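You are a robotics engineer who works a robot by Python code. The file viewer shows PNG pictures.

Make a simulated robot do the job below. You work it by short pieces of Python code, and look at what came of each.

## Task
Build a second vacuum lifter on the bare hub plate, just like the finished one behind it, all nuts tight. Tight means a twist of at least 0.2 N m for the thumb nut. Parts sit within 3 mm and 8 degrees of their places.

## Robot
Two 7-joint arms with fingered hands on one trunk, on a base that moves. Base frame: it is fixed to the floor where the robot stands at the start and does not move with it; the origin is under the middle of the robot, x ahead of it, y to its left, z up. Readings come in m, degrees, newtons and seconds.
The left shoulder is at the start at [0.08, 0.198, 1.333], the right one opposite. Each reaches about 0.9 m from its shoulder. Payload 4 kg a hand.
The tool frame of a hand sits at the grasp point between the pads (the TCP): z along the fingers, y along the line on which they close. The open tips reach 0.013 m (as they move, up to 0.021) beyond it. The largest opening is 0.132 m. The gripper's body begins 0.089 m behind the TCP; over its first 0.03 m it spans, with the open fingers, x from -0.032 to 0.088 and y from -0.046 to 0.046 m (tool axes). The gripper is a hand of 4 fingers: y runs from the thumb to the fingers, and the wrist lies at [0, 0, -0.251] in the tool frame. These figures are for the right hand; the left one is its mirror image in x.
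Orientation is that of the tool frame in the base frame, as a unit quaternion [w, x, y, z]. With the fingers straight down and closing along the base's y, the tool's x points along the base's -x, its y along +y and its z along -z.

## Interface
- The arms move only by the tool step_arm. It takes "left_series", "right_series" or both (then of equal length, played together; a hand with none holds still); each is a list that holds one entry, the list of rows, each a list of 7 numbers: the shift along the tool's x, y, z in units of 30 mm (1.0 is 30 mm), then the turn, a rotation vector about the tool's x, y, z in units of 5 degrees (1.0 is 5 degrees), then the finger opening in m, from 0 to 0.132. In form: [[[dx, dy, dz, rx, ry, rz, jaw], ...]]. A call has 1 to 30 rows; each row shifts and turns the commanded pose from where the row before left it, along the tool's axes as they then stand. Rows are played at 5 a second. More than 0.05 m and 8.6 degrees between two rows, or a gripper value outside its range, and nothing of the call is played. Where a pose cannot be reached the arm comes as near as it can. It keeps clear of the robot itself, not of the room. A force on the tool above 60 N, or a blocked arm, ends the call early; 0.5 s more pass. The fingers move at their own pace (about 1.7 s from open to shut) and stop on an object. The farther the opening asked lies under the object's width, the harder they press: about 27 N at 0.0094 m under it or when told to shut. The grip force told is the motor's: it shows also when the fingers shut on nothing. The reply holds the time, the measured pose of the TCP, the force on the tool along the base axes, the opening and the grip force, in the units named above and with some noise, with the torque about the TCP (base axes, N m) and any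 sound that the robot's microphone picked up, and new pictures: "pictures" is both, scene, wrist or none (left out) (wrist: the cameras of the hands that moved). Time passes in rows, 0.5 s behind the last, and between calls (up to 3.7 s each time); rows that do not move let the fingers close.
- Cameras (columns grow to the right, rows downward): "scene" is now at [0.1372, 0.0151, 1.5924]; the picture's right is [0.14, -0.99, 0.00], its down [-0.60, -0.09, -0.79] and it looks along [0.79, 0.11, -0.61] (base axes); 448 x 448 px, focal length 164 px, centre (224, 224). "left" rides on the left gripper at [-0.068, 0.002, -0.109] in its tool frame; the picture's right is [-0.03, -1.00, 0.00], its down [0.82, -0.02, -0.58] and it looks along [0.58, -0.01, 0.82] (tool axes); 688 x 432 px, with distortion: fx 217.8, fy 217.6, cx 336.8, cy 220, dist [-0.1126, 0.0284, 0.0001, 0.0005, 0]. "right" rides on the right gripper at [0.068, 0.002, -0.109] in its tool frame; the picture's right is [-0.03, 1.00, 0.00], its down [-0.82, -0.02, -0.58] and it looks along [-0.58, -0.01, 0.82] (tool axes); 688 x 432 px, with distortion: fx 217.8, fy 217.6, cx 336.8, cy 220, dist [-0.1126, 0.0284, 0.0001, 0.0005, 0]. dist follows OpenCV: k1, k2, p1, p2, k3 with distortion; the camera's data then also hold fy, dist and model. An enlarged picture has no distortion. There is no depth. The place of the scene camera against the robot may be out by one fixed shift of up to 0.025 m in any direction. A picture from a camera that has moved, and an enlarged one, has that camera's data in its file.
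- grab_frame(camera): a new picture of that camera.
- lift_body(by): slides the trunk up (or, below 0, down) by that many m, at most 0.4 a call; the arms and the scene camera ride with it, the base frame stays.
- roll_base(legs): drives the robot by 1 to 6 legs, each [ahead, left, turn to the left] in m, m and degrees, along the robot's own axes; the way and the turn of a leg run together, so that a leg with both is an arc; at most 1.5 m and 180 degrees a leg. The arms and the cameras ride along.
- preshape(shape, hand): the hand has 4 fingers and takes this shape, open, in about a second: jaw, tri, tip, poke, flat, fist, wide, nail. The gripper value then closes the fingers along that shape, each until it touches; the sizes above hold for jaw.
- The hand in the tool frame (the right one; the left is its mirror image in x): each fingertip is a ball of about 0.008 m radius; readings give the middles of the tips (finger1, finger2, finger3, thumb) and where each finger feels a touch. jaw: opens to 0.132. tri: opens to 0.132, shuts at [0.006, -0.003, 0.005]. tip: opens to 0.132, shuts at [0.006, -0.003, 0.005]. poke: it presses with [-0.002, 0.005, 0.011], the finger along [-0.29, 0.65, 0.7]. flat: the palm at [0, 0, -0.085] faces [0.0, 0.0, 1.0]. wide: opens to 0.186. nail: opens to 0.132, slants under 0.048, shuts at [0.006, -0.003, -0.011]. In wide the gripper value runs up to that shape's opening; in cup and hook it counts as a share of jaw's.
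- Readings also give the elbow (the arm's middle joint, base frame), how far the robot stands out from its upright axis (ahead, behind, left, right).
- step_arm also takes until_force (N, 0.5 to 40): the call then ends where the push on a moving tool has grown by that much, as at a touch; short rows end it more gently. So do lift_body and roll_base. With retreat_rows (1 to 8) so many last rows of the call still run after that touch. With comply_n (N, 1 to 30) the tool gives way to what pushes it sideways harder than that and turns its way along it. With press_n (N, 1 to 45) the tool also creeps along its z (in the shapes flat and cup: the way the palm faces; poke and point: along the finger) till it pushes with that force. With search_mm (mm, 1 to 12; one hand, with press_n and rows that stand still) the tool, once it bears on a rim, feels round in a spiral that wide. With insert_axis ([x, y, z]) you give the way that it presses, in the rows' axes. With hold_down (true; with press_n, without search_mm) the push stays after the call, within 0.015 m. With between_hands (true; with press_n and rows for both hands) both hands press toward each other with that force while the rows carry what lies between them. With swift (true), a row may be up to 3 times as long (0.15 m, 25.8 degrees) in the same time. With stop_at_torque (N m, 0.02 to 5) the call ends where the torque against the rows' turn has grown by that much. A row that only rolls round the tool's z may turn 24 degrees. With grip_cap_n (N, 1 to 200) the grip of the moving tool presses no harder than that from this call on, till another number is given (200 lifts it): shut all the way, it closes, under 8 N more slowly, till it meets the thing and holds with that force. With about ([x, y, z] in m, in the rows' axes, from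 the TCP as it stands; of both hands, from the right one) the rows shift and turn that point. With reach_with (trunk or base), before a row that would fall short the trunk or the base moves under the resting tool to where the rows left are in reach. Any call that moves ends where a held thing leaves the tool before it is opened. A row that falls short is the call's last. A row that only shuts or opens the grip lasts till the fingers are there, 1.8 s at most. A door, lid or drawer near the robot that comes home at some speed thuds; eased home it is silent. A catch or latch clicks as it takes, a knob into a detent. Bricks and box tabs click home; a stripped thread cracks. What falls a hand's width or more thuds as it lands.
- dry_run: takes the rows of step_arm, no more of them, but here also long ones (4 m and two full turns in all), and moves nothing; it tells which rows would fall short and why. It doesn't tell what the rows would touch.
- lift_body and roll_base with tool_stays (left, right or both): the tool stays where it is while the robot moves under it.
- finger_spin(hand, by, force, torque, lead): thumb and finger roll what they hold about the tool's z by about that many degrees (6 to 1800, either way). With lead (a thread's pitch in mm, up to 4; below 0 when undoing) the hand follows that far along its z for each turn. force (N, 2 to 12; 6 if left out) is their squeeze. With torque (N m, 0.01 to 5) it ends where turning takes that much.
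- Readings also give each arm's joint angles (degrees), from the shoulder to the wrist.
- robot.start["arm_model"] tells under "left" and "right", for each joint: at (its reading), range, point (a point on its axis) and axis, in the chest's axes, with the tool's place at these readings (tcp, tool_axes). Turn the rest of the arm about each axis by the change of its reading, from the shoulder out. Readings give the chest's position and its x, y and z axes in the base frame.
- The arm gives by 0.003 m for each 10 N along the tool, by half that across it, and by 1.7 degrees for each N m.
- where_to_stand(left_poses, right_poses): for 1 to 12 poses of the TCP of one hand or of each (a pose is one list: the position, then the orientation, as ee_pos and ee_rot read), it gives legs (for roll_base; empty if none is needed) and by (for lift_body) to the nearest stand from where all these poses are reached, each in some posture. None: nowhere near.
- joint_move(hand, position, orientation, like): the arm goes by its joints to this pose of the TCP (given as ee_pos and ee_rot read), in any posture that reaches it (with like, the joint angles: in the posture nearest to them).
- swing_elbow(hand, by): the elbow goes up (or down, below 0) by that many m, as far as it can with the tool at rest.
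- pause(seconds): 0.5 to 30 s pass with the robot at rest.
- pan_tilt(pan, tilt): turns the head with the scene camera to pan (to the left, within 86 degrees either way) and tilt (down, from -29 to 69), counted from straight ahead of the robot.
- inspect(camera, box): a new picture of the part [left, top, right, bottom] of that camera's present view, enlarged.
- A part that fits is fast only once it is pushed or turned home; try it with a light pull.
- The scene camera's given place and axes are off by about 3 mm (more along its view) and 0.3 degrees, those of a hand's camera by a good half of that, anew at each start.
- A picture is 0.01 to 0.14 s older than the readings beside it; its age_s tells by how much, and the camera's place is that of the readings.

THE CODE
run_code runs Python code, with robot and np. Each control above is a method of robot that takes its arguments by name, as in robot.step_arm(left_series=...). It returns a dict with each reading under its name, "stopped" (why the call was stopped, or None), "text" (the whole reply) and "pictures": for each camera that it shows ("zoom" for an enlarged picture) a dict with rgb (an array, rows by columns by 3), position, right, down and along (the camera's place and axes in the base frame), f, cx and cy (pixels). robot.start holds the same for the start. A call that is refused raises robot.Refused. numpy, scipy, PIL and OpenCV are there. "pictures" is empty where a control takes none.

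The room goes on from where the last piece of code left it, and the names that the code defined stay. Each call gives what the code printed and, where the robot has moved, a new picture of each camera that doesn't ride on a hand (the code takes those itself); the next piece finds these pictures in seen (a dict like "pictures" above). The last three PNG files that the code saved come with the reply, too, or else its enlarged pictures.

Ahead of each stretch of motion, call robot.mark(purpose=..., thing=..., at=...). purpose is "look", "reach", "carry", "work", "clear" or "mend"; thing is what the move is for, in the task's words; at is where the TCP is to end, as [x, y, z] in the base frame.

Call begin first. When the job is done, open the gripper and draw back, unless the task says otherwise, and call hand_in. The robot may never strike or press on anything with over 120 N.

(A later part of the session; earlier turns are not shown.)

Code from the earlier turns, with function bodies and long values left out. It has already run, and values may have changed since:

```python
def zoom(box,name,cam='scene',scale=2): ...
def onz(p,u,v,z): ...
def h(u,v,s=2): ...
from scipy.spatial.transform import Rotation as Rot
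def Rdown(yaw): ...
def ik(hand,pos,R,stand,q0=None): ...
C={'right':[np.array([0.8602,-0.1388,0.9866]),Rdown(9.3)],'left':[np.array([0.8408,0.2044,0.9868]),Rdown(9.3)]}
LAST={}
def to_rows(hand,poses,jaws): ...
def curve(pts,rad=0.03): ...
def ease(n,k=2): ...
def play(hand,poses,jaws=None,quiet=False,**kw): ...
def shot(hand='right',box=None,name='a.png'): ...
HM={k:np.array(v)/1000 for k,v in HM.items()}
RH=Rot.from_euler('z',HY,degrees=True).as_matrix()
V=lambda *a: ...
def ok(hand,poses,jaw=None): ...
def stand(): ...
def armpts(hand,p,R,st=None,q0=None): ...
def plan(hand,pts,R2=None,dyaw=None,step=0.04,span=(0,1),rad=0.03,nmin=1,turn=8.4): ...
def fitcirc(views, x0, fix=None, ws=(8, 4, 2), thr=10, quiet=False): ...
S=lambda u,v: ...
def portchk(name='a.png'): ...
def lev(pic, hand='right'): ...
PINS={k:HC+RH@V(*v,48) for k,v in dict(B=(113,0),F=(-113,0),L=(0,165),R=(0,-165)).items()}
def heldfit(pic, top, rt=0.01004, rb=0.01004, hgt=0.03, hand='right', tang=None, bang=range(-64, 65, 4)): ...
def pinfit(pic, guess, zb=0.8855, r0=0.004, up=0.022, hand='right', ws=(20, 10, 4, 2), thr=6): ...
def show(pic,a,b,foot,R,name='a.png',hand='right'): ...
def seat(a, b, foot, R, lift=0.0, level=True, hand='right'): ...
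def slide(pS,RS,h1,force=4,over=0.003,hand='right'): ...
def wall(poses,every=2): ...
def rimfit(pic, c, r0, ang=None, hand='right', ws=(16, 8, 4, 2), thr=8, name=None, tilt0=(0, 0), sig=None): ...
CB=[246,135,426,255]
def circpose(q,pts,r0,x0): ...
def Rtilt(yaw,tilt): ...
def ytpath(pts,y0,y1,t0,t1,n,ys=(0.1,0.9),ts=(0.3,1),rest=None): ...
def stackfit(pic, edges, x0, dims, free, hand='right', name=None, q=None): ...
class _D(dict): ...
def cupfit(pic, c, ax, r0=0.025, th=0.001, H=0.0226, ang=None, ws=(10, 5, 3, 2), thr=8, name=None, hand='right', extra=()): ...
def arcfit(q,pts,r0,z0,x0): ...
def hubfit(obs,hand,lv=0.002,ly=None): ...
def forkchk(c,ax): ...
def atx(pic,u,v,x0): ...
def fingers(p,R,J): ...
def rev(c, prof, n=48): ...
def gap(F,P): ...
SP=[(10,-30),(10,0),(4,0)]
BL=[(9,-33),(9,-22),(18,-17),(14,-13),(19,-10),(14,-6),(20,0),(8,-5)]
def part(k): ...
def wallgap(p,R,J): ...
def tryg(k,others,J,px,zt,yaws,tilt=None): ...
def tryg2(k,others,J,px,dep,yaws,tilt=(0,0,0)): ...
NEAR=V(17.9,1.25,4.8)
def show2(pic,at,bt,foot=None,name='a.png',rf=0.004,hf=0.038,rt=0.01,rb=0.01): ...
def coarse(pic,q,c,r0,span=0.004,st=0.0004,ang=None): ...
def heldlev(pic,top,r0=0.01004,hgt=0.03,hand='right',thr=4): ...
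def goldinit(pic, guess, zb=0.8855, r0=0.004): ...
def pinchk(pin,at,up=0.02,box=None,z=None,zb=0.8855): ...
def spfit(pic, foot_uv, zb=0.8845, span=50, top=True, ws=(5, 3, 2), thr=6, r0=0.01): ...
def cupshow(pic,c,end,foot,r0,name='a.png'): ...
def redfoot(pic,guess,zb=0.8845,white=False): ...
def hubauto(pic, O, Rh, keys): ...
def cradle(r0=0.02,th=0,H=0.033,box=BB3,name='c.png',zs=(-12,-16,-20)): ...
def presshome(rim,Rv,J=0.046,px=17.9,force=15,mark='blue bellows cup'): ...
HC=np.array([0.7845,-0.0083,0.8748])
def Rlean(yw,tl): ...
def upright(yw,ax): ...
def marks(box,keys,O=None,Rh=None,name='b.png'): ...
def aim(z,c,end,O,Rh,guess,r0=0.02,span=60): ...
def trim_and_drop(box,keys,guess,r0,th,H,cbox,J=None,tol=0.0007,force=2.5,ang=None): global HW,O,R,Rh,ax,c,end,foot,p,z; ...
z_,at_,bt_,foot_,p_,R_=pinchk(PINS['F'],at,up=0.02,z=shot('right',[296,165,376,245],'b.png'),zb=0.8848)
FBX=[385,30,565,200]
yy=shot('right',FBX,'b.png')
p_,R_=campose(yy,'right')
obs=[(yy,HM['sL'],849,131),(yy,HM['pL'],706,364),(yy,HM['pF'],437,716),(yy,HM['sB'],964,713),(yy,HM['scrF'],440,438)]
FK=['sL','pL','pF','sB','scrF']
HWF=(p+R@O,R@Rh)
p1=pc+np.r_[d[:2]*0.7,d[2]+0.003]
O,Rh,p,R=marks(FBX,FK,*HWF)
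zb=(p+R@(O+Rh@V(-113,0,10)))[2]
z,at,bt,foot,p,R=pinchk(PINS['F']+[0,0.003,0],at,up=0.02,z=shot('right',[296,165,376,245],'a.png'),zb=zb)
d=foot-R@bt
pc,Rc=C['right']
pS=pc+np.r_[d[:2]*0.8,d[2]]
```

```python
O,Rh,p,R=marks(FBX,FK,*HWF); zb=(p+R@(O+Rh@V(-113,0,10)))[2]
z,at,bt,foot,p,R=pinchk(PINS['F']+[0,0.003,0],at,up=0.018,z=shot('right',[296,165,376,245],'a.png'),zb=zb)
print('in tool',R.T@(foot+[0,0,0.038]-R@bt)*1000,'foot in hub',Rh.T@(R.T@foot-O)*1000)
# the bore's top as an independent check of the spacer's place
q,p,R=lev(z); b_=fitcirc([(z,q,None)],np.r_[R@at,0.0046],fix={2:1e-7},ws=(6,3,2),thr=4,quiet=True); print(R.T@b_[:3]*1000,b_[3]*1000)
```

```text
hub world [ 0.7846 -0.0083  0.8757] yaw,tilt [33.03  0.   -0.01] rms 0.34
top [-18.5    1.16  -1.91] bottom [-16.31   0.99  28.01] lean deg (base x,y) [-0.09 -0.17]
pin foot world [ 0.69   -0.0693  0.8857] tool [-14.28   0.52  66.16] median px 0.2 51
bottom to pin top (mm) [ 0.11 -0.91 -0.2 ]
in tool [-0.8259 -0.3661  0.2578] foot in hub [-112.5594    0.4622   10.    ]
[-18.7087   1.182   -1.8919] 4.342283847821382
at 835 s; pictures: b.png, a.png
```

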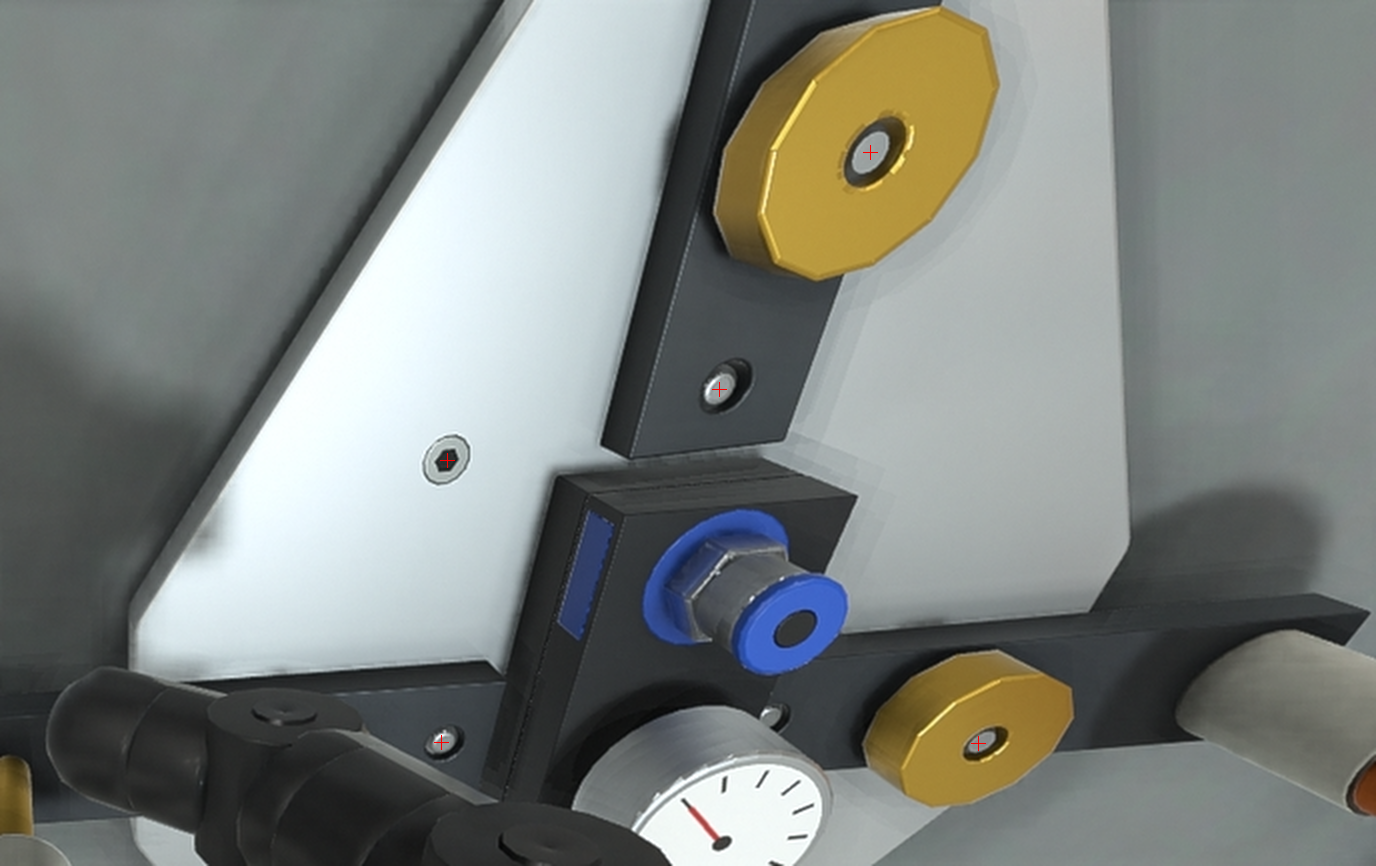

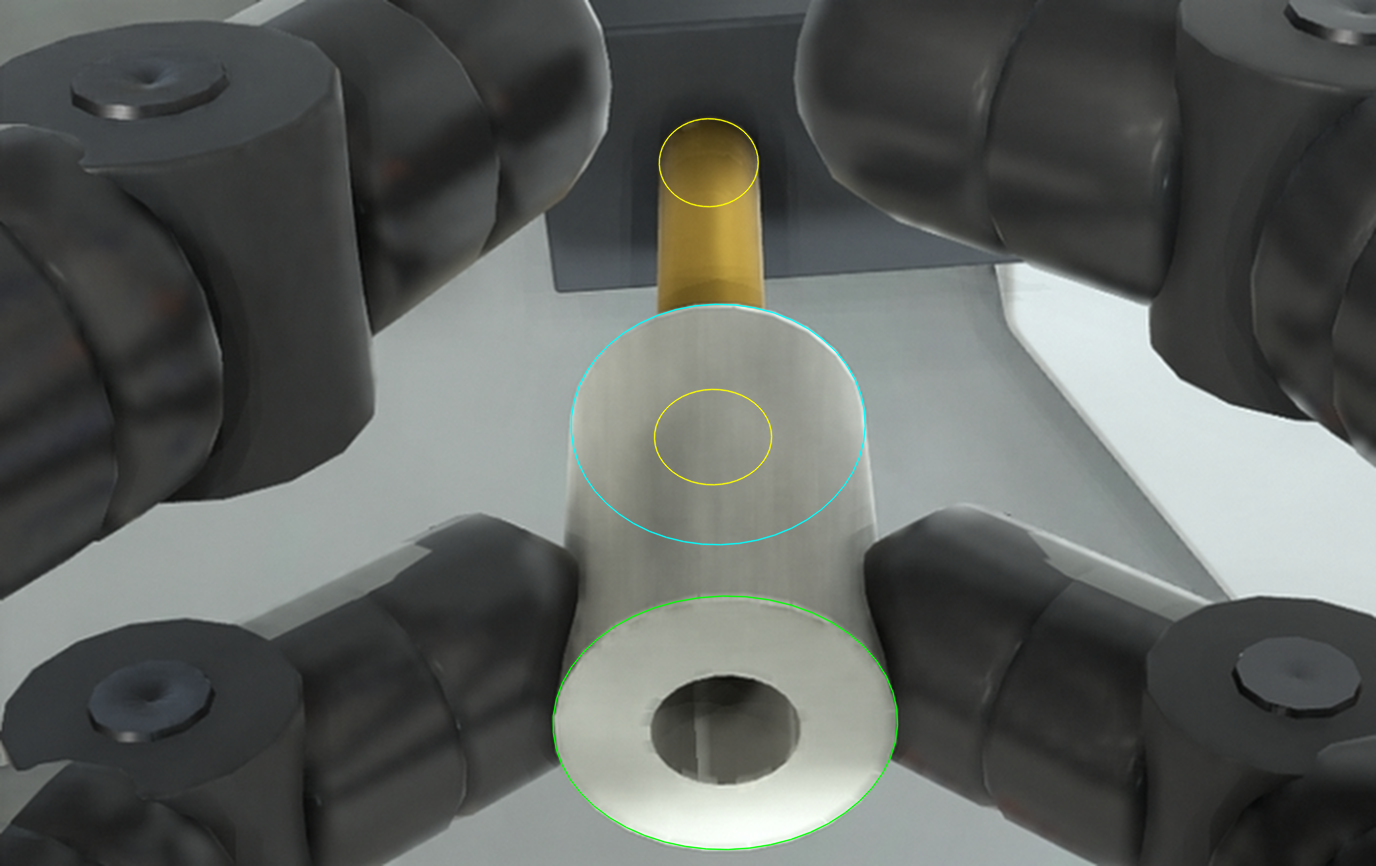

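```python
d=foot+[0,0,0.038]-R@bt
pc,Rc=C['right']; p1=pc+np.r_[d[:2]*0.65,0.0003]
r=play('right',[(p1,Rc)]*2,0.010)
O,Rh,p,R=marks(FBX,FK,*HWF); zb=(p+R@(O+Rh@V(-113,0,10)))[2]
z,at,bt,foot,p,R=pinchk(PINS['F']+[0,0.002,0],at,up=0.018,z=shot('right',[296,165,376,245],'a.png'),zb=zb)
```

```text
t=836.0 right pos [ 0.6807 -0.0531  0.9527] d(mm) [0.7 1.6 2.9] yaw -59.90 drot [-0.26 -0.19  0.1 ] F [-0.3, -0.2, -0.9] T [-0.01, 0.02, 0.02] open 0.0101 grip 0.1 stopped None
    right_fingertips: [[0.0178, 0.0118, 0.0058], [-0.0181, 0.0141, 0.0049], [-0.0178, -0.0141, 0.0052], [0.0186, -0.0126, 0.0046]]
    right_touch: [-, [-0.0188, 0.009, 0.005], [-0.0177, -0.0087, 0.0053], -]
    right_joint angles: [-33.0, -4.4, 23.7, 93.6, 113.8, 149.6, 128.8]
    right joints allow a turn about the tool's z of: [50.0, -320.0]
    chest position: [0.2858, -0.1038, 1.4327]
    stops so far: 1
hub world [ 0.7839 -0.0074  0.8749] yaw,tilt [33.42  0.01 -0.01] rms 0.36
top [-18.53   1.21  -1.88] bottom [-16.34   1.    28.04] lean deg (base x,y) [-0.15 -0.23]
pin foot world [ 0.6893 -0.0687  0.8848] tool [-13.83   0.62  68.53] median px 0.24 51
bottom to pin top (mm) [ 0.05 -0.61 -2.56]
at 836 s; pictures: scene, b.png, a.png
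```

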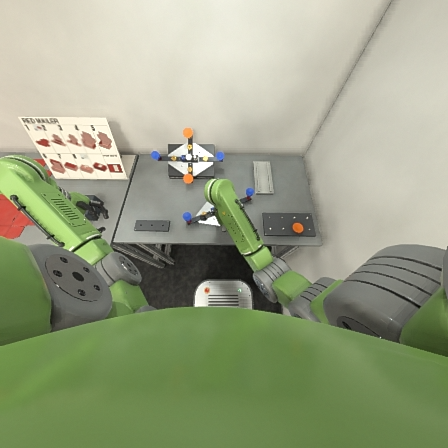

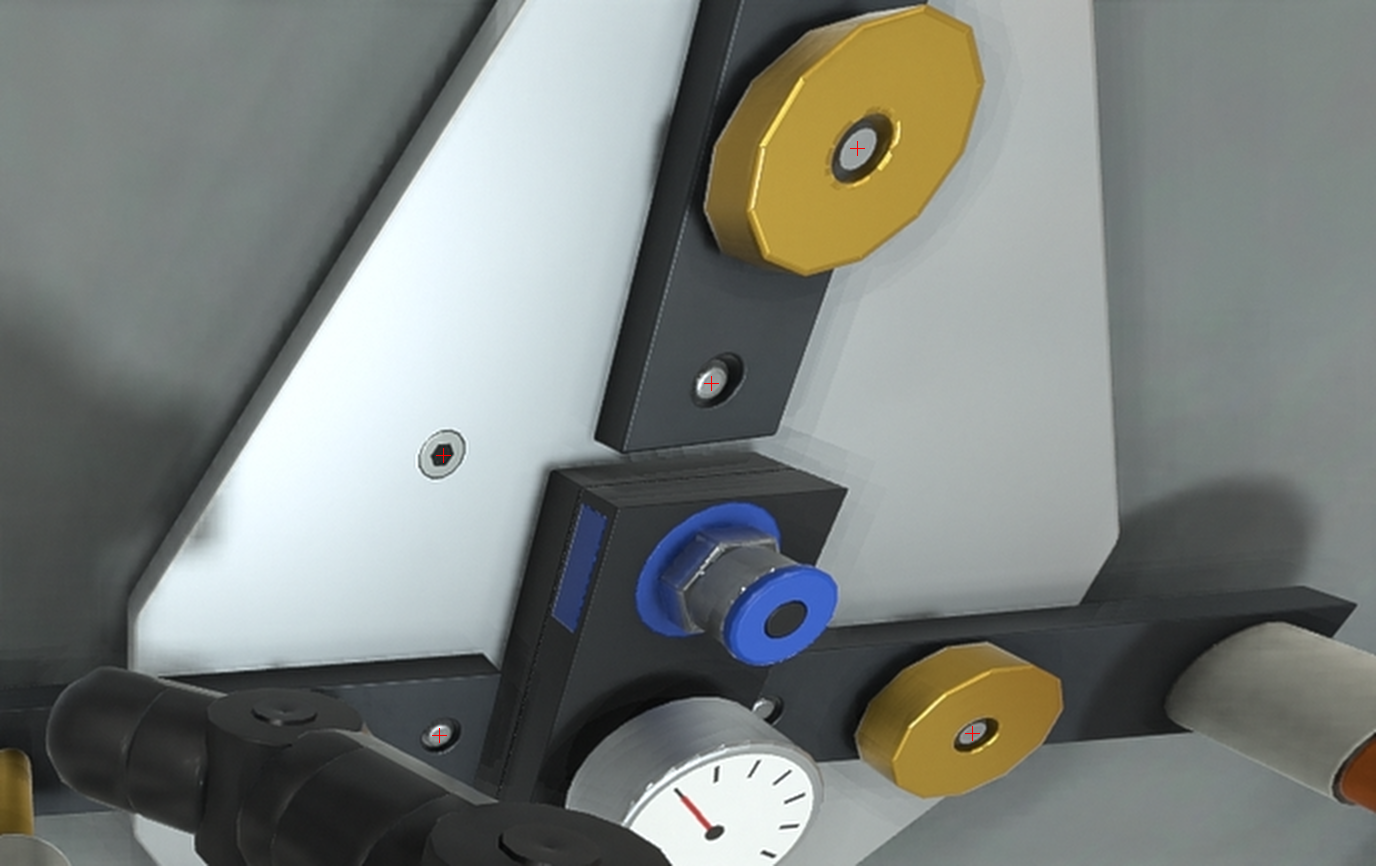

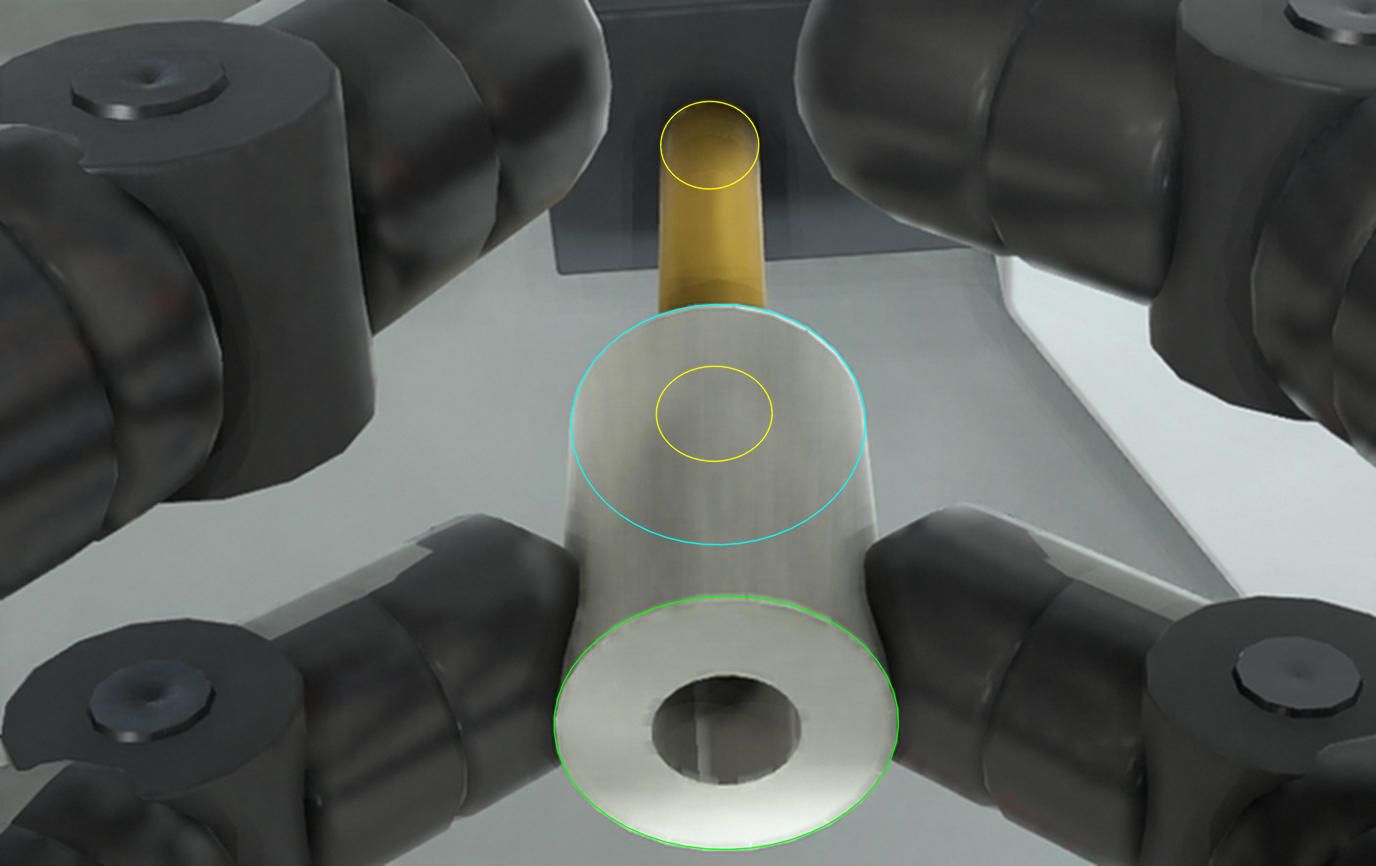

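```python
d=foot-R@bt
pc,Rc=C['right']; pS=pc+np.r_[d[:2]*0.85,d[2]]
r=slide(pS,Rc,0.040)
z=shot('right',[276,150,396,255],'a.png')
```

```text
t=839.6 right pos [ 0.6806 -0.0533  0.9108] d(mm) [0.5 2.  5.6] yaw -59.90 drot [-0.42 -0.24  0.1 ] F [0.8, 0.2, 1.5] T [-0.05, 0.01, -0.05] open 0.0101 grip 0.1 stopped stopped in row 15 (right hand): the force on the tool changed by as much as was asked; the commanded pose now lies on the row's line, as far along as the tool got
    right_fingertips: [[0.0178, 0.0118, 0.0058], [-0.0181, 0.0141, 0.0049], [-0.0178, -0.0141, 0.0052], [0.0186, -0.0126, 0.0046]]
    right_touch: [-, [-0.0183, 0.0085, 0.0048], [-0.0173, -0.0092, 0.0056], -]
    right_joint angles: [-32.8, -1.6, 15.0, 93.0, 124.2, 136.2, 139.5]
    right joints allow a turn about the tool's z of: [30.0, -320.0]
    chest position: [0.2854, -0.1038, 1.4327]
    stops so far: 1
    stopped in row 15 (right hand): the force on the tool changed by as much as was asked; the commanded pose now lies on the row's line, as far along as the tool got
went down 41.9 of 40.6
at 840 s; pictures: scene, a.png
```

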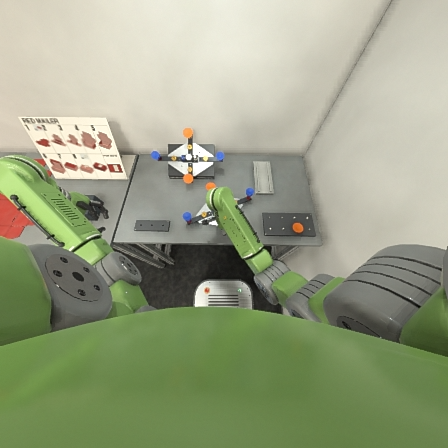

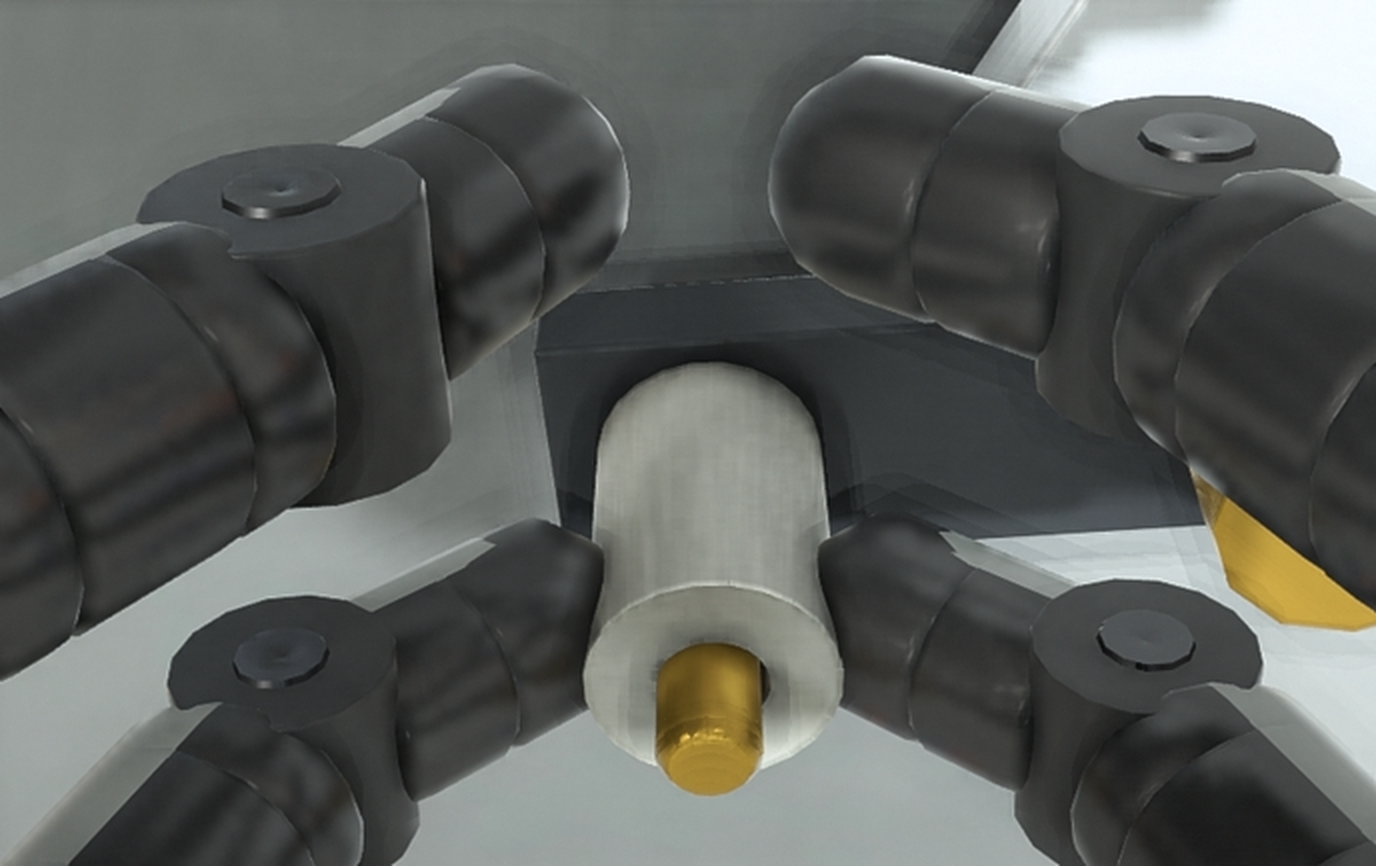

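```python
pc,Rc=C['right']; RO=Rdown(-60)
robot.mark(purpose='clear',thing='white spacer',at=[float(x) for x in pc+[0,0,0.04]])
rimw=np.array([0.7375,-0.3968,0.899]); pg=rimw-RO@V(0,1,3.3)
print(wallgap(pg,RO,0.055))
r=play('right',[(pc,Rc),(pc+[0,0,0.003],Rc)],[0.028,0.034],quiet=True) if False else None
robot.mark(purpose='reach',thing='orange flat cup',at=[float(x) for x in pg])
pgc=pg-[0.0005,0.0015,0.002]
ps=[(pc,Rc),(pc,Rc)]+plan('right',[pc+[0,0,0.075],pgc+[0,0,0.085],pgc+[0,0,0.003]],RO,span=(0.15,0.7),rad=0.04)
n=len(ps); js=[0.03,0.032,0.034,0.036]+[0.055]*(n-4)
print(n,ok('right',ps)); 
for p_,_ in ps: print(p_.round(3),end=' ')
```

```text
61.5
16 True
[ 0.68  -0.055  0.911] [ 0.68  -0.055  0.911] [ 0.68  -0.055  0.924] [ 0.68  -0.055  0.95 ] [ 0.683 -0.075  0.982] [ 0.69  -0.113  0.986] [ 0.696 -0.152  0.986] [ 0.702 -0.191  0.986] [ 0.709 -0.231  0.986] [ 0.715 -0.27   0.985] [ 0.721 -0.309  0.985] [ 0.728 -0.348  0.985] [ 0.734 -0.385  0.978] [ 0.736 -0.399  0.943] [ 0.736 -0.399  0.916] [ 0.736 -0.399  0.903]
at 840 s; pictures: scene
```

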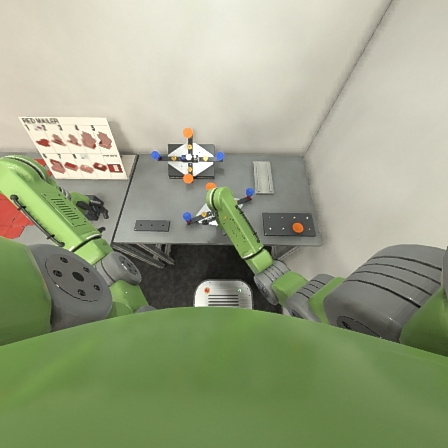

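```python
ps=[(pc,Rc),(pc,Rc)]+plan('right',[pc+[0,0,0.058],pgc+[0,0,0.062],pgc+[0,0,0.018]],RO,span=(0.15,0.7),rad=0.03)+[(pgc+[0,0,0.009],RO),(pgc+[0,0,0.004],RO),(pgc+[0,0,0.003],RO)]
n=len(ps); js=[0.03,0.032,0.034,0.036]+[0.055]*(n-4)
r=play('right',ps,js)
z=shot('right',CB,'a.png'); q,p,R=lev(z)
c0=coarse(z,q,rimw-p,0.025,span=0.005,st=0.0006)
c,ax,end=cupfit(z,R.T@c0,R.T@np.array([0,0,-1.]),name='a.png')
```

```text
t=844.1 right pos [ 0.7373 -0.3951  0.9076] d(mm) [1.2 3.7 4.3] yaw -59.75 drot [ 0.03 -0.41  0.25] F [-0.1, 0.1, 0.1] T [0.04, 0.03, 0.0] open 0.0547 grip 0.1 stopped None
    right_fingertips: [[0.0181, 0.0358, 0.0056], [-0.0177, 0.0351, 0.0051], [-0.0177, -0.0355, 0.0044], [0.018, -0.0349, 0.0045]]
    right_joint angles: [27.0, -8.0, 22.6, 90.6, 131.4, 132.6, 83.4]
    right joints allow a turn about the tool's z of: [90.0, -270.0]
    chest position: [0.2841, -0.1056, 1.4337]
    stops so far: 1
rim [-2.32  0.91 10.6 ] lean [ 0.34 -0.19] stem end [-2.18  0.84 33.2 ] median px 0.02 180
at 844 s; pictures: scene, a.png
```

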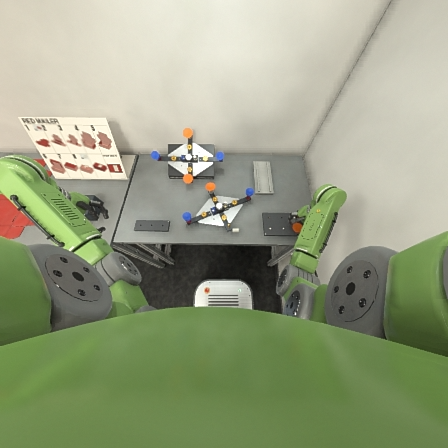

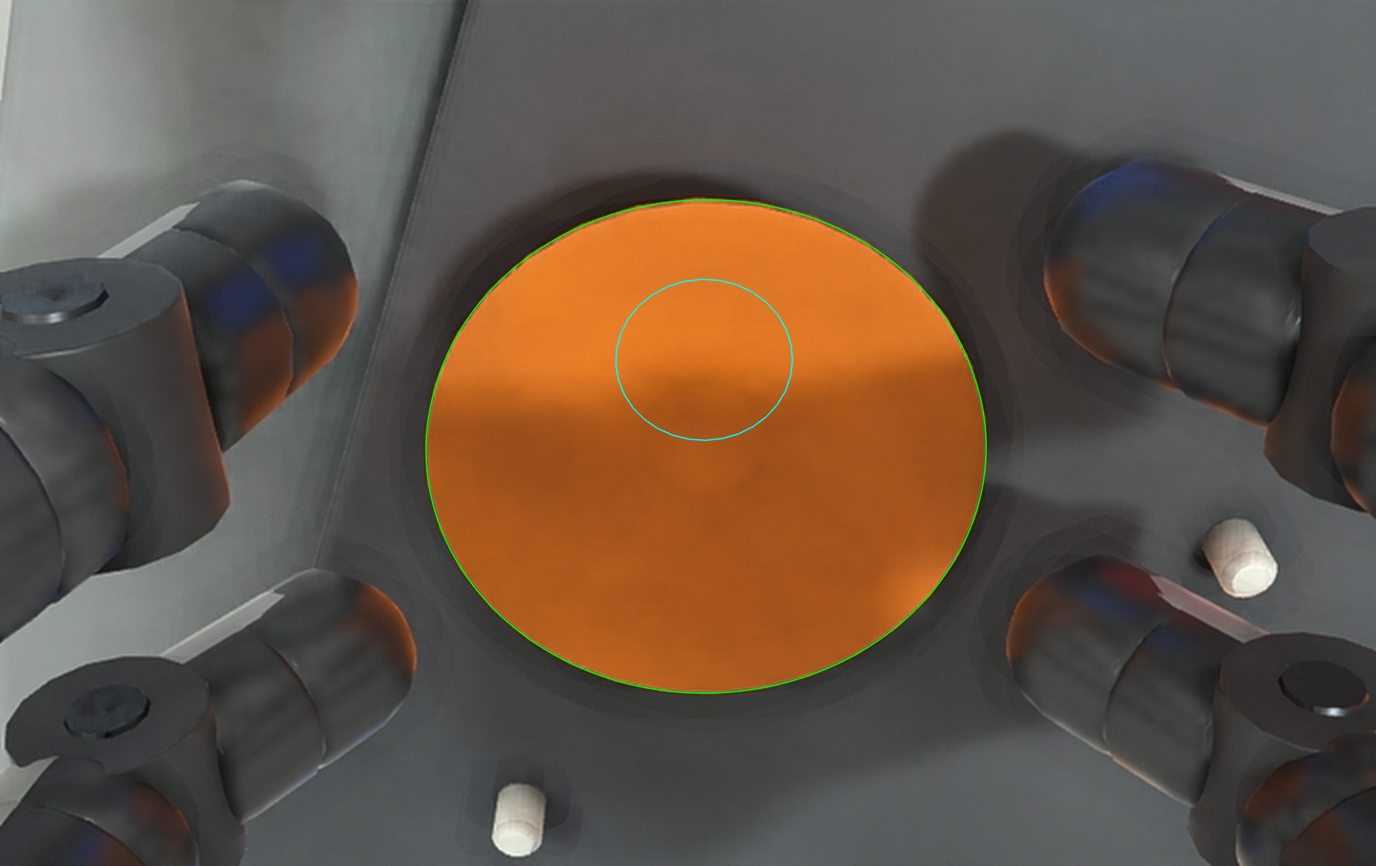

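```python
s=zoom([195,195,265,250],'a.png','scene')
print(r['text'][-300:])
```

```text
avel left (down, up): [-0.843, -0.003]
robot x, y, heading: [0.2842, -0.1049, 9.1]
stands out: [0.475, 0.275, 0.543, 0.416]
chest position: [0.2841, -0.1056, 1.4337]
chest axes: [[0.9869, 0.1616, -0.0013], [-0.1616, 0.9869, -0.0002], [0.0012, 0.0004, 1.0]]
head pan, tilt: [0.0, 66.0]
stops so far: 1
at 844 s; pictures: a.png
```

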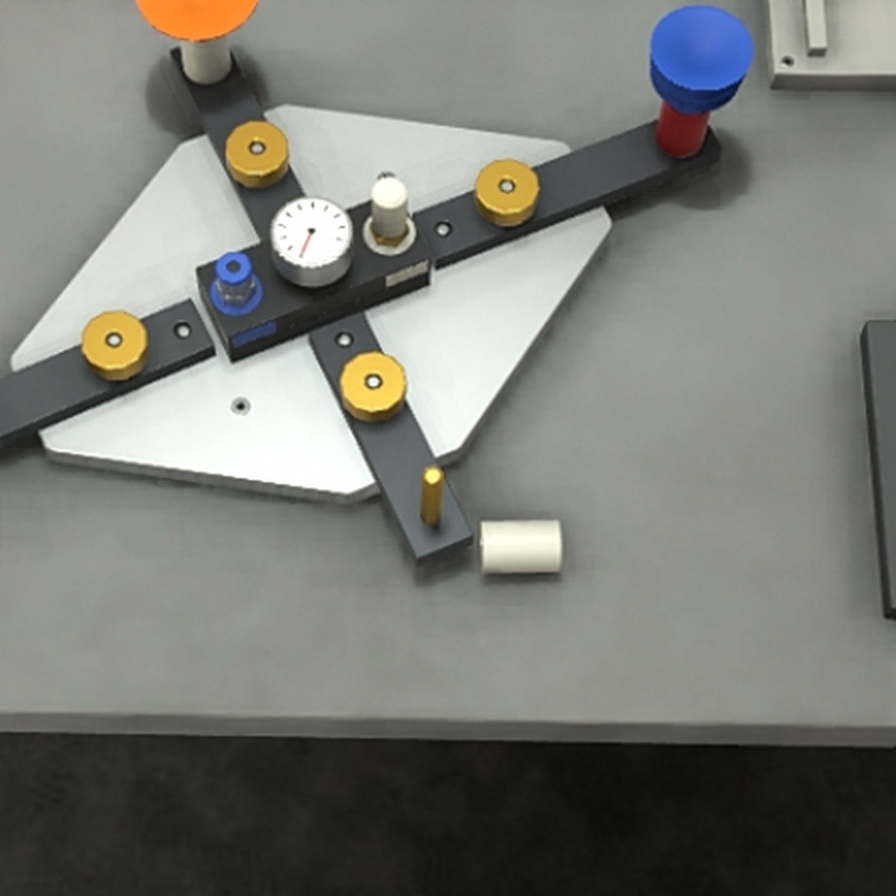

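```python
s=zoom([220,215,246,241],'a.png','scene'); print(s['rgb'].shape)
```

```text
(448, 448, 3)
at 844 s; pictures: a.png
```

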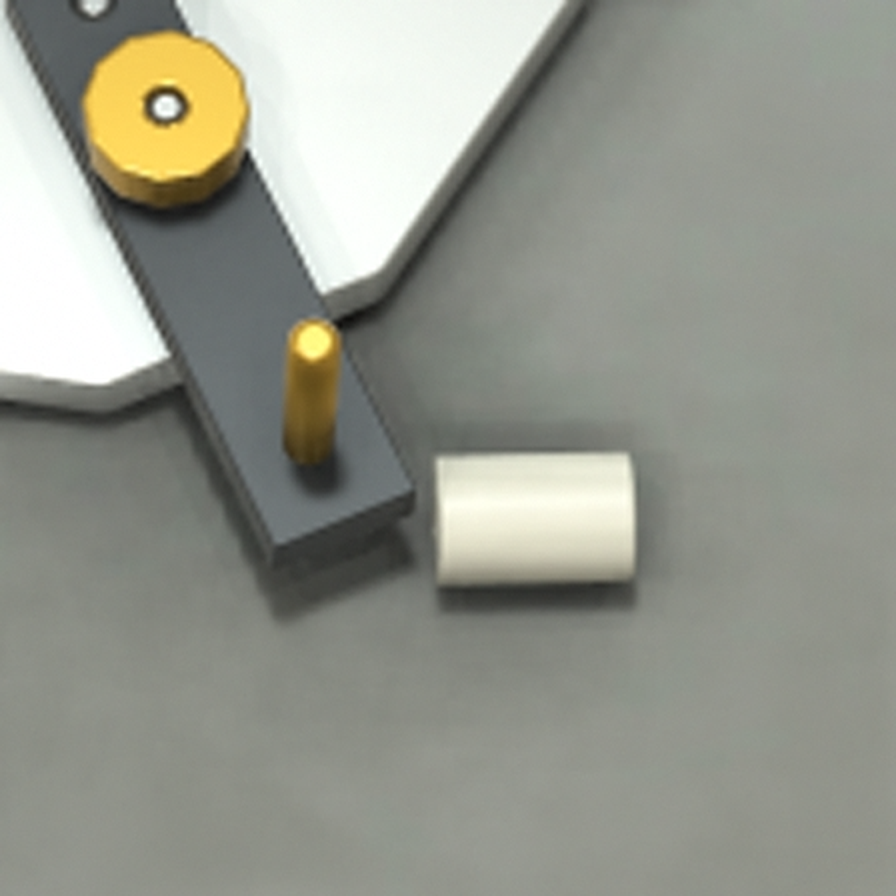

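```python
def sw(u,v,zz): return onz(s,*h(u,v),zz)
pin_s=sw(314,341,0.9228); stud_s=sw(167,106,0.8968); print(pin_s,stud_s)
stud_w=HC+RH@np.array(HM['sF']); pin_w=HC+RH@V(-112.7,0.6,48); print(pin_w,stud_w, pin_w-pin_s, stud_w-stud_s)
dS=((pin_w-pin_s)+(stud_w-stud_s))/2
eL=(sw(437,456,0.8725)+sw(440,586,0.8725))/2+dS; eR=(sw(629,453,0.8725)+sw(633,583,0.8725))/2+dS
print(eL,eR,np.linalg.norm(eL-eR),np.degrees(np.arctan2(*(eL-eR)[[1,0]])))
print(SP)
```

```text
[ 0.7003 -0.0606  0.9228] [ 0.7483 -0.0304  0.8968]
[ 0.69   -0.0698  0.9228] [ 0.7361 -0.0402  0.8968] [-0.0103 -0.0091  0.    ] [-0.0122 -0.0098  0.    ]
[ 0.6835 -0.0923  0.8725] [ 0.6889 -0.1224  0.8725] 0.030578321383976717 100.2468567758088
[(10, -30), (10, 0), (4, 0)]
at 844 s; pictures: none, as the robot has not moved
```

```python
def WL(dr,ang,yw):
    a=np.radians(dr); return Rot.from_rotvec(np.radians(ang)*np.array([-np.sin(a),np.cos(a),0])).as_matrix()@Rdown(yw)
print(np.abs(WL(280.2,45,100.2)-Rlean(100.2,-45)).max())
u=(eL-eR)/np.linalg.norm(eL-eR); Rp=WL(280.2,45,100.2); Pp=eR+0.0065*u+[0,0,0.0007]; pp=Pp-Rp@NEAR
# obstacles: front bar, pin, nut, hub plate top
g=np.array([[x,y,zz] for x in np.arange(-127,-20,2) for y in np.arange(-12,12.1,2) for zz in (0,5,10)]+[[-112.7+4*np.cos(a),0.6+4*np.sin(a),zz] for a in np.arange(0,6.3,0.5) for zz in np.arange(10,48.1,2)]+[[-58+13*np.cos(a),13*np.sin(a),zz] for a in np.arange(0,6.3,0.3) for zz in (10,16,22)]+[[x,y,0] for x in np.arange(-87.4,0,3) for y in np.arange(-124,124,3) if abs(y)<=24+(x+87.4)*100.3/66.4])/1000
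OB=HC+g@RH.T
for J in (0.032,0.010): F=fingers(pp,Rp,J); print(J,'gap',gap(F,OB),'table',(F[:,2]-F[:,3]).min()-0.8625)
sm=lambda t:t*t*(3-2*t)
def wlpath(pts,a0,a1,n,ys=(0.1,0.95),ls=(0.3,0.95),rad=0.03):
    out,s_=curve([C['right'][0]]+list(pts),rad); e=ease(n); P=[]
    for i,x in enumerate(e):
        t=(i+1)/n; a=float(np.clip((t-ys[0])/(ys[1]-ys[0]),0,1)); a=0.75*a+0.25*sm(a); b=sm(float(np.clip((t-ls[0])/(ls[1]-ls[0]),0,1)))
        P.append((np.array([np.interp(x*s_[-1],s_,out[:,k]) for k in range(3)]),WL(a0[0]+(a1[0]-a0[0])*b,a0[1]+(a1[1]-a0[1])*b,a0[2]+(a1[2]-a0[2])*a)))
    return P
pc,Rc=C['right']; ph=pp-0.012*u+[0,0,0.022]
ps=[(pc+[0,0,0.008],Rc),(pc+[0,0,0.028],Rc)]
C0=[pc.copy(),Rc.copy()]; C['right']=[ps[-1][0],Rc]
ps+=wlpath([pc+[0,0.01,0.07],ph-0.04*u+[0,0,0.05],ph],(280.2,0,-60),(280.2,45,100.2),25,ys=(0,1),ls=(0.3,1))
C['right']=C0
rows=np.array(to_rows('right',ps,[0]*len(ps))); print(np.linalg.norm(rows[:,3:6],axis=1).max()*5,np.linalg.norm(rows[:,:3],axis=1).max()*30)
print(ok('right',ps)); wall(ps)
q0=LAST['r']['right_joint angles']
for p_,R_ in ps[::3]+[(pp,Rp)]: q0,e,P=armpts('right',p_,R_,q0=q0); print(np.round(q0),round(e,3),p_.round(3))
for dr in (280,260,240):
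    q1=q0
    for k in np.linspace(0,1,7):
        R_=WL(280+(dr-280)*k,45,100.2+(dr-360-100.2)*k); p_=pin_w+[0,0,0.028]-R_@NEAR; q1,e,P=armpts('right',p_,R_,q0=q1)
    print('place',dr,np.round(q1),round(e,3)); p_=pin_w+[0,0,-0.014]-R_@NEAR; q2,e,P=armpts('right',p_,R_,q0=q1); print('  seated',np.round(q2),round(e,3))
    F=fingers(p_,R_,0.032); far=F[(R_.T@(F[:,:3]-p_).T)[0]<0]; print('  far gap',gap(far,OB),(F[:,2]-F[:,3]).min()-0.8625)
```

```text
3.608224830031759e-16
0.032 gap 9.7 table 0.0024878679656440417
0.01 gap 7.3 table 0.0024878679656440417
8.045528872468928 20.000000000000018
right hand would fall short: row 23, 24, 25, 26, 27 (row 23: joint 5 at its end (1 is at the shoulder); short by 0.005 m and 2.0 degrees; another posture of the arm reaches the last pose; with reach_with the robot looks for a place from which the rows are in reach)
False
joints to wall [np.float64(0.115), np.float64(0.116), np.float64(0.124), np.float64(0.148), np.float64(0.177), np.float64(0.201), np.float64(0.213), np.float64(0.217), np.float64(0.215), np.float64(0.212), np.float64(0.212), np.float64(0.215), np.float64(0.223), np.float64(0.229), np.float64(0.229)] last [[ 0.394 -0.288  1.534]
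 [ 0.394 -0.288  1.434]
 [ 0.416 -0.288  1.267]
 [ 0.439 -0.287  1.097]
 [ 0.542 -0.286  1.079]
 [ 0.746 -0.283  1.115]
 [ 0.73  -0.24   1.062]] [  8.   8. -12. 104. 164. 143. -57.]
[ 27.  -8.  23.  90. 130. 134.  82.] 0.0 [ 0.736 -0.399  0.911]
[ 27. -11.  32.  89. 124. 143.  66.] 0.0 [ 0.736 -0.395  0.945]
[ 22. -18.  43.  88. 119. 149.  48.] 0.0 [ 0.732 -0.366  0.972]
[ 16. -22.  45.  89. 120. 147.  36.] 0.0 [ 0.725 -0.324  0.97 ]
[ 12. -24.  48.  88. 126. 147.  21.] 0.0 [ 0.718 -0.281  0.968]
[ 11. -25.  48.  86. 136. 146.   4.] 0.0 [ 0.711 -0.239  0.965]
[ 12. -24.  46.  85. 150. 143. -12.] 0.0 [ 0.703 -0.197  0.963]
[ 12. -18.  32.  90. 164. 139. -27.] 0.0 [ 0.696 -0.156  0.953]
[ 10.   7. -12. 107. 164. 144. -47.] 24.789 [ 0.691 -0.127  0.922]
[  6.   8. -12. 101. 164. 140. -55.] 46.463 [ 0.687 -0.107  0.889]
place 280 [  2.   9. -12. 110. 164. 144. 131.] 35.56
  seated [  1.  10. -12. 103. 164. 139. 131.] 49.92
  far gap 11.0 0.012773445199165567
place 260 [ -5.   0. -12. 124. 164. 127. 166.] 58.427
  seated [ -8.  -0. -12. 119. 164. 120. 170.] 71.543
  far gap 13.4 0.012773445199165567
place 240 [ -1.  -2. -12. 128. 164. 127. 172.] 84.068
  seated [ -2.  -2. -12. 122. 164. 122. 172.] 96.959
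  far gap 11.1 0.012773445199165567
at 844 s; pictures: scene
```

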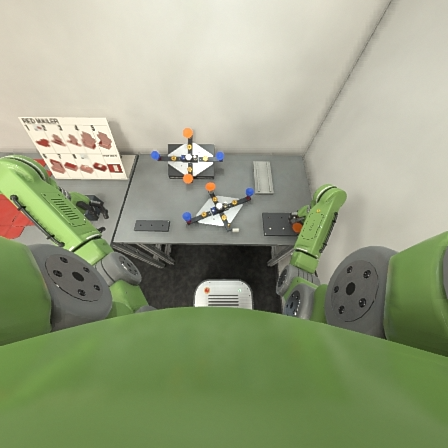

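```python
print(stand())
am=robot.start['arm_model']['right']; print(am if not isinstance(am,dict) else {k:v for k,v in am.items()})
```

```text
(0.2841, -0.1056, np.float64(9.299373940201624), 1.4337)
{'at': [-14.1, -50.93, 93.33, 75.65, 105.82, 163.87, 29.93], 'range': [[-107.0, 107.0], [-66.0, 124.0], [-26.0, 95.0], [2.0, 147.0], [-164.0, 164.0], [-164.0, 164.0], [-172.0, 172.0]], 'point': [[0.0785, -0.1977, 0.1002], [0.0786, -0.1977, 0.0002], [-0.0478, -0.2295, -0.1058], [0.088, -0.1954, -0.2054], [0.188, -0.1702, -0.1911], [0.3655, -0.1256, -0.0934], [0.3655, -0.1256, -0.1634]], 'axis': [[0.0011, 0.0001, -1.0], [0.2437, -0.9699, 0.0001], [0.2437, -0.9699, 0.0001], [0.2437, -0.9699, 0.0001], [0.8555, 0.215, 0.4711], [0.7511, 0.4321, -0.4993], [0.0011, 0.0001, -1.0]], 'slides': [False, False, False, False, False, False, False], 'tcp': [0.3657, -0.1256, -0.3447], 'tool_axes': [[-1.0, 0.0, -0.0011], [0.0, 1.0, 0.0001], [0.0011, 0.0001, -1.0]]}
at 844 s; pictures: none, as the robot has not moved
```

```python
st0=stand()
for cz in (1.43,1.38,1.33,1.28,1.23,1.18,1.13):
    st=(st0[0],st0[1],st0[2],cz); out=[]
    for al in (35,40,45):
        R_=WL(280.2,al,100.2); p_=Pp-R_@NEAR; q1,e=ik('right',p_,R_,st,[10,-20,50,80,150,145,-40]); out.append((al,np.round(q1).astype(int).tolist(),round(e,1)))
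    print(cz,out)
for cz in (1.43,1.33,1.28,1.23,1.18):
    st=(st0[0],st0[1],st0[2],cz)
    for dr in (280,250,220,190,160,130,100):
        R_=WL(dr,48,dr-360); p_=pin_w+[0,0,0.028]-R_@NEAR; q1,e=ik('right',p_,R_,st,[10,-20,50,80,130,145,100-(280-dr)*0]); 
        if e>1: q1,e=ik('right',p_,R_,st,[10,-20,50,80,130,145,-100])
        print(cz,dr,np.round(q1).astype(int).tolist(),round(e,1),end=' | ')
    print()
```

```text
1.43 [(35, [-1, 5, -12, 107, 164, 130, -42], np.float64(24.2)), (40, [2, 7, -12, 105, 164, 135, -48], np.float64(35.3)), (45, [6, 8, -12, 102, 164, 140, -55], np.float64(45.1))]
1.38 [(35, [1, 4, -12, 116, 164, 136, -43], np.float64(7.2)), (40, [4, 6, -12, 113, 164, 141, -48], np.float64(18.2)), (45, [7, 7, -12, 110, 164, 146, -54], np.float64(27.9))]
1.33 [(35, [2, -19, 35, 95, 164, 139, -43], np.float64(0.0)), (40, [5, 5, -12, 121, 164, 147, -48], np.float64(1.9)), (45, [8, 6, -12, 118, 164, 152, -53], np.float64(11.8))]
1.28 [(35, [2, -27, 52, 90, 159, 147, -46], np.float64(0.0)), (40, [5, -24, 47, 92, 164, 147, -47], np.float64(0.0)), (45, [8, -8, 17, 109, 164, 156, -52], np.float64(0.0))]
1.23 [(35, [2, -30, 65, 86, 151, 158, -52], np.float64(0.0)), (40, [5, -28, 60, 88, 157, 157, -52], np.float64(0.0)), (45, [8, -27, 57, 89, 164, 156, -52], np.float64(0.0))]
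1.18 [(35, [2, -37, 83, 77, 146, 164, -56], np.float64(0.0)), (40, [5, -35, 79, 79, 152, 164, -56], np.float64(0.0)), (45, [8, -32, 73, 81, 158, 164, -56], np.float64(0.0))]
1.13 [(35, [2, -41, 95, 73, 148, 164, -53], np.float64(10.6)), (40, [5, -41, 95, 71, 153, 164, -54], np.float64(5.4)), (45, [8, -41, 95, 68, 158, 164, -56], np.float64(0.4))]
1.43 280 [-20, -6, -12, 129, 164, 106, -172] 114.1 | 1.43 250 [-14, -8, -12, 132, 164, 107, -165] 68.2 | 1.43 220 [-28, -24, -12, 131, 164, 56, -106] 10.2 | 1.43 190 [-53, -39, 30, 102, 118, 77, -51] 0.0 | 1.43 160 [-60, -23, 34, 85, 94, 114, -42] 0.0 | 1.43 130 [-57, -3, 33, 63, 78, 143, -40] 0.0 | 1.43 100 [-49, 16, 52, 3, 96, 138, -4] 0.0 | 
1.33 280 [-16, -4, -12, 142, 164, 119, -172] 110.2 | 1.33 250 [-8, -4, -12, 144, 164, 124, -172] 40.5 | 1.33 220 [-23, -29, 2, 141, 164, 78, -120] 0.0 | 1.33 190 [-53, -42, 37, 116, 115, 95, -70] 0.0 | 1.33 160 [-60, -28, 46, 92, 83, 130, -63] 0.0 | 1.33 130 [-57, -15, 63, 55, 60, 160, -62] 0.0 | 1.33 100 [-49, 7, 75, 2, 71, 164, -34] 2.4 | 
1.28 280 [6, -5, 20, 111, 164, 162, 132] 0.0 | 1.28 250 [-6, -5, -6, 147, 164, 131, -172] 28.1 | 1.28 220 [-23, -46, 35, 130, 161, 85, -122] 0.0 | 1.28 190 [-53, -41, 42, 120, 111, 105, -80] 0.0 | 1.28 160 [-60, -30, 55, 92, 76, 138, -74] 0.0 | 1.28 130 [-57, -21, 82, 42, 57, 164, -67] 0.0 | 1.28 100 [-49, -1, 89, 2, 69, 164, -38] 23.2 | 
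1.23 280 [6, -21, 55, 92, 162, 164, 131] 0.0 | 1.23 250 [-4, -6, 3, 147, 164, 138, -172] 20.0 | 1.23 220 [-23, -43, 39, 134, 155, 100, -127] 0.0 | 1.23 190 [-53, -40, 49, 122, 105, 116, -91] 0.0 | 1.23 160 [-60, -33, 67, 89, 69, 145, -84] 0.0 | 1.23 130 [-57, -24, 95, 35, 55, 164, -69] 7.8 | 1.23 100 [-49, -2, 95, 2, 66, 164, -42] 44.1 | 
1.18 280 [6, -31, 81, 77, 162, 164, 131] 0.0 | 1.18 250 [-3, -21, 37, 132, 164, 141, -172] 18.8 | 1.18 220 [-23, -40, 47, 135, 147, 116, -133] 0.0 | 1.18 190 [-53, -41, 59, 120, 98, 127, -102] 0.0 | 1.18 160 [-60, -37, 82, 83, 63, 151, -92] 0.0 | 1.18 130 [-57, -25, 95, 44, 50, 164, -77] 29.4 | 1.18 100 [-49, 2, 95, 2, 61, 164, -47] 69.8 |
at 844 s; pictures: none, as the robot has not moved
```

```python
g2=np.array([[x,y,zz] for x in np.arange(-127,-100,1) for y in (-12,12) for zz in np.arange(0,10.1,2)])/1000
OB=np.vstack([HC+g@RH.T,HC+g2@RH.T])
def fing2(p,R,J):
    F=fingers(p,R,J); yt=8+J*500
    K=[np.r_[p+R@V(18*sx+dx,sy*(yt+15),-11.5),0.008] for sx in(-1,1) for sy in(-1,1) for dx in(-5,5)]
    B=[np.r_[p+R@V(*v[:3]),v[3]/1000] for v in[(0,0,-125,40),(20,25,-100,15),(20,-25,-100,15),(0,0,-150,50),(0,0,-200,52),(0,0,-251,55),(72,0,-115,24),(72,20,-115,20),(72,-20,-115,20)]]
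    return np.vstack([F,K]),np.array(B)
LC=rev(np.array([0.6925,0.129,0.948]),BL); OB2=np.vstack([OB,LC])
for al in (35,40,45):
    R_=WL(100.2,al,-79.8)
    for s_ in (9,12,15,18):
        P_=eL-u*s_/1000+[0,0,0.0007]; p_=P_-R_@NEAR
        print(al,s_,[ (gap(fing2(p_,R_,J)[0],OB2),gap(fing2(p_,R_,J)[1],OB2)) for J in (0.030,0.02)],end=' ; ')
    print()
    for by in (0,0.08,0.16):
        st=(st0[0]-by*0.16,st0[1]+by,st0[2],st0[3]); q1,e=ik('right',p_,R_,st,[-40,0,30,60,80,140,100]); print('   base left',by,np.round(q1).astype(int).tolist(),round(e,1))
```

```text
35 9 [(4.0, 31.5), (3.0, 31.5)] ; 35 12 [(5.7, 29.8), (5.7, 29.8)] ; 35 15 [(7.7, 28.1), (8.5, 28.1)] ; 35 18 [(9.4, 26.6), (11.2, 26.6)] ; 
   base left 0 [-40, 3, 19, 70, 92, 147, 154] 0.0
   base left 0.08 [-30, -7, 22, 79, 95, 139, 149] 0.0
   base left 0.16 [-17, -14, 23, 84, 100, 128, 146] 0.0
40 9 [(2.7, 31.8), (2.3, 31.8)] ; 40 12 [(4.4, 30.2), (4.6, 30.2)] ; 40 15 [(6.4, 28.2), (6.6, 28.2)] ; 40 18 [(8.3, 26.2), (8.9, 26.2)] ; 
   base left 0 [-42, 6, 17, 65, 87, 149, 153] 0.0
   base left 0.08 [-32, -5, 21, 74, 89, 142, 149] 0.0
   base left 0.16 [-20, -12, 22, 81, 95, 130, 148] 0.0
45 9 [(1.5, 28.4), (0.3, 28.4)] ; 45 12 [(3.1, 28.0), (2.2, 28.0)] ; 45 15 [(5.2, 27.8), (4.3, 27.8)] ; 45 18 [(7.4, 26.6), (6.2, 26.6)] ; 
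   base left 0 [-43, 9, 16, 59, 82, 152, 153] 0.0
   base left 0.08 [-35, -3, 20, 70, 84, 144, 150] 0.0
   base left 0.16 [-23, -10, 21, 77, 89, 132, 149] 0.0
at 844 s; pictures: none, as the robot has not moved
```

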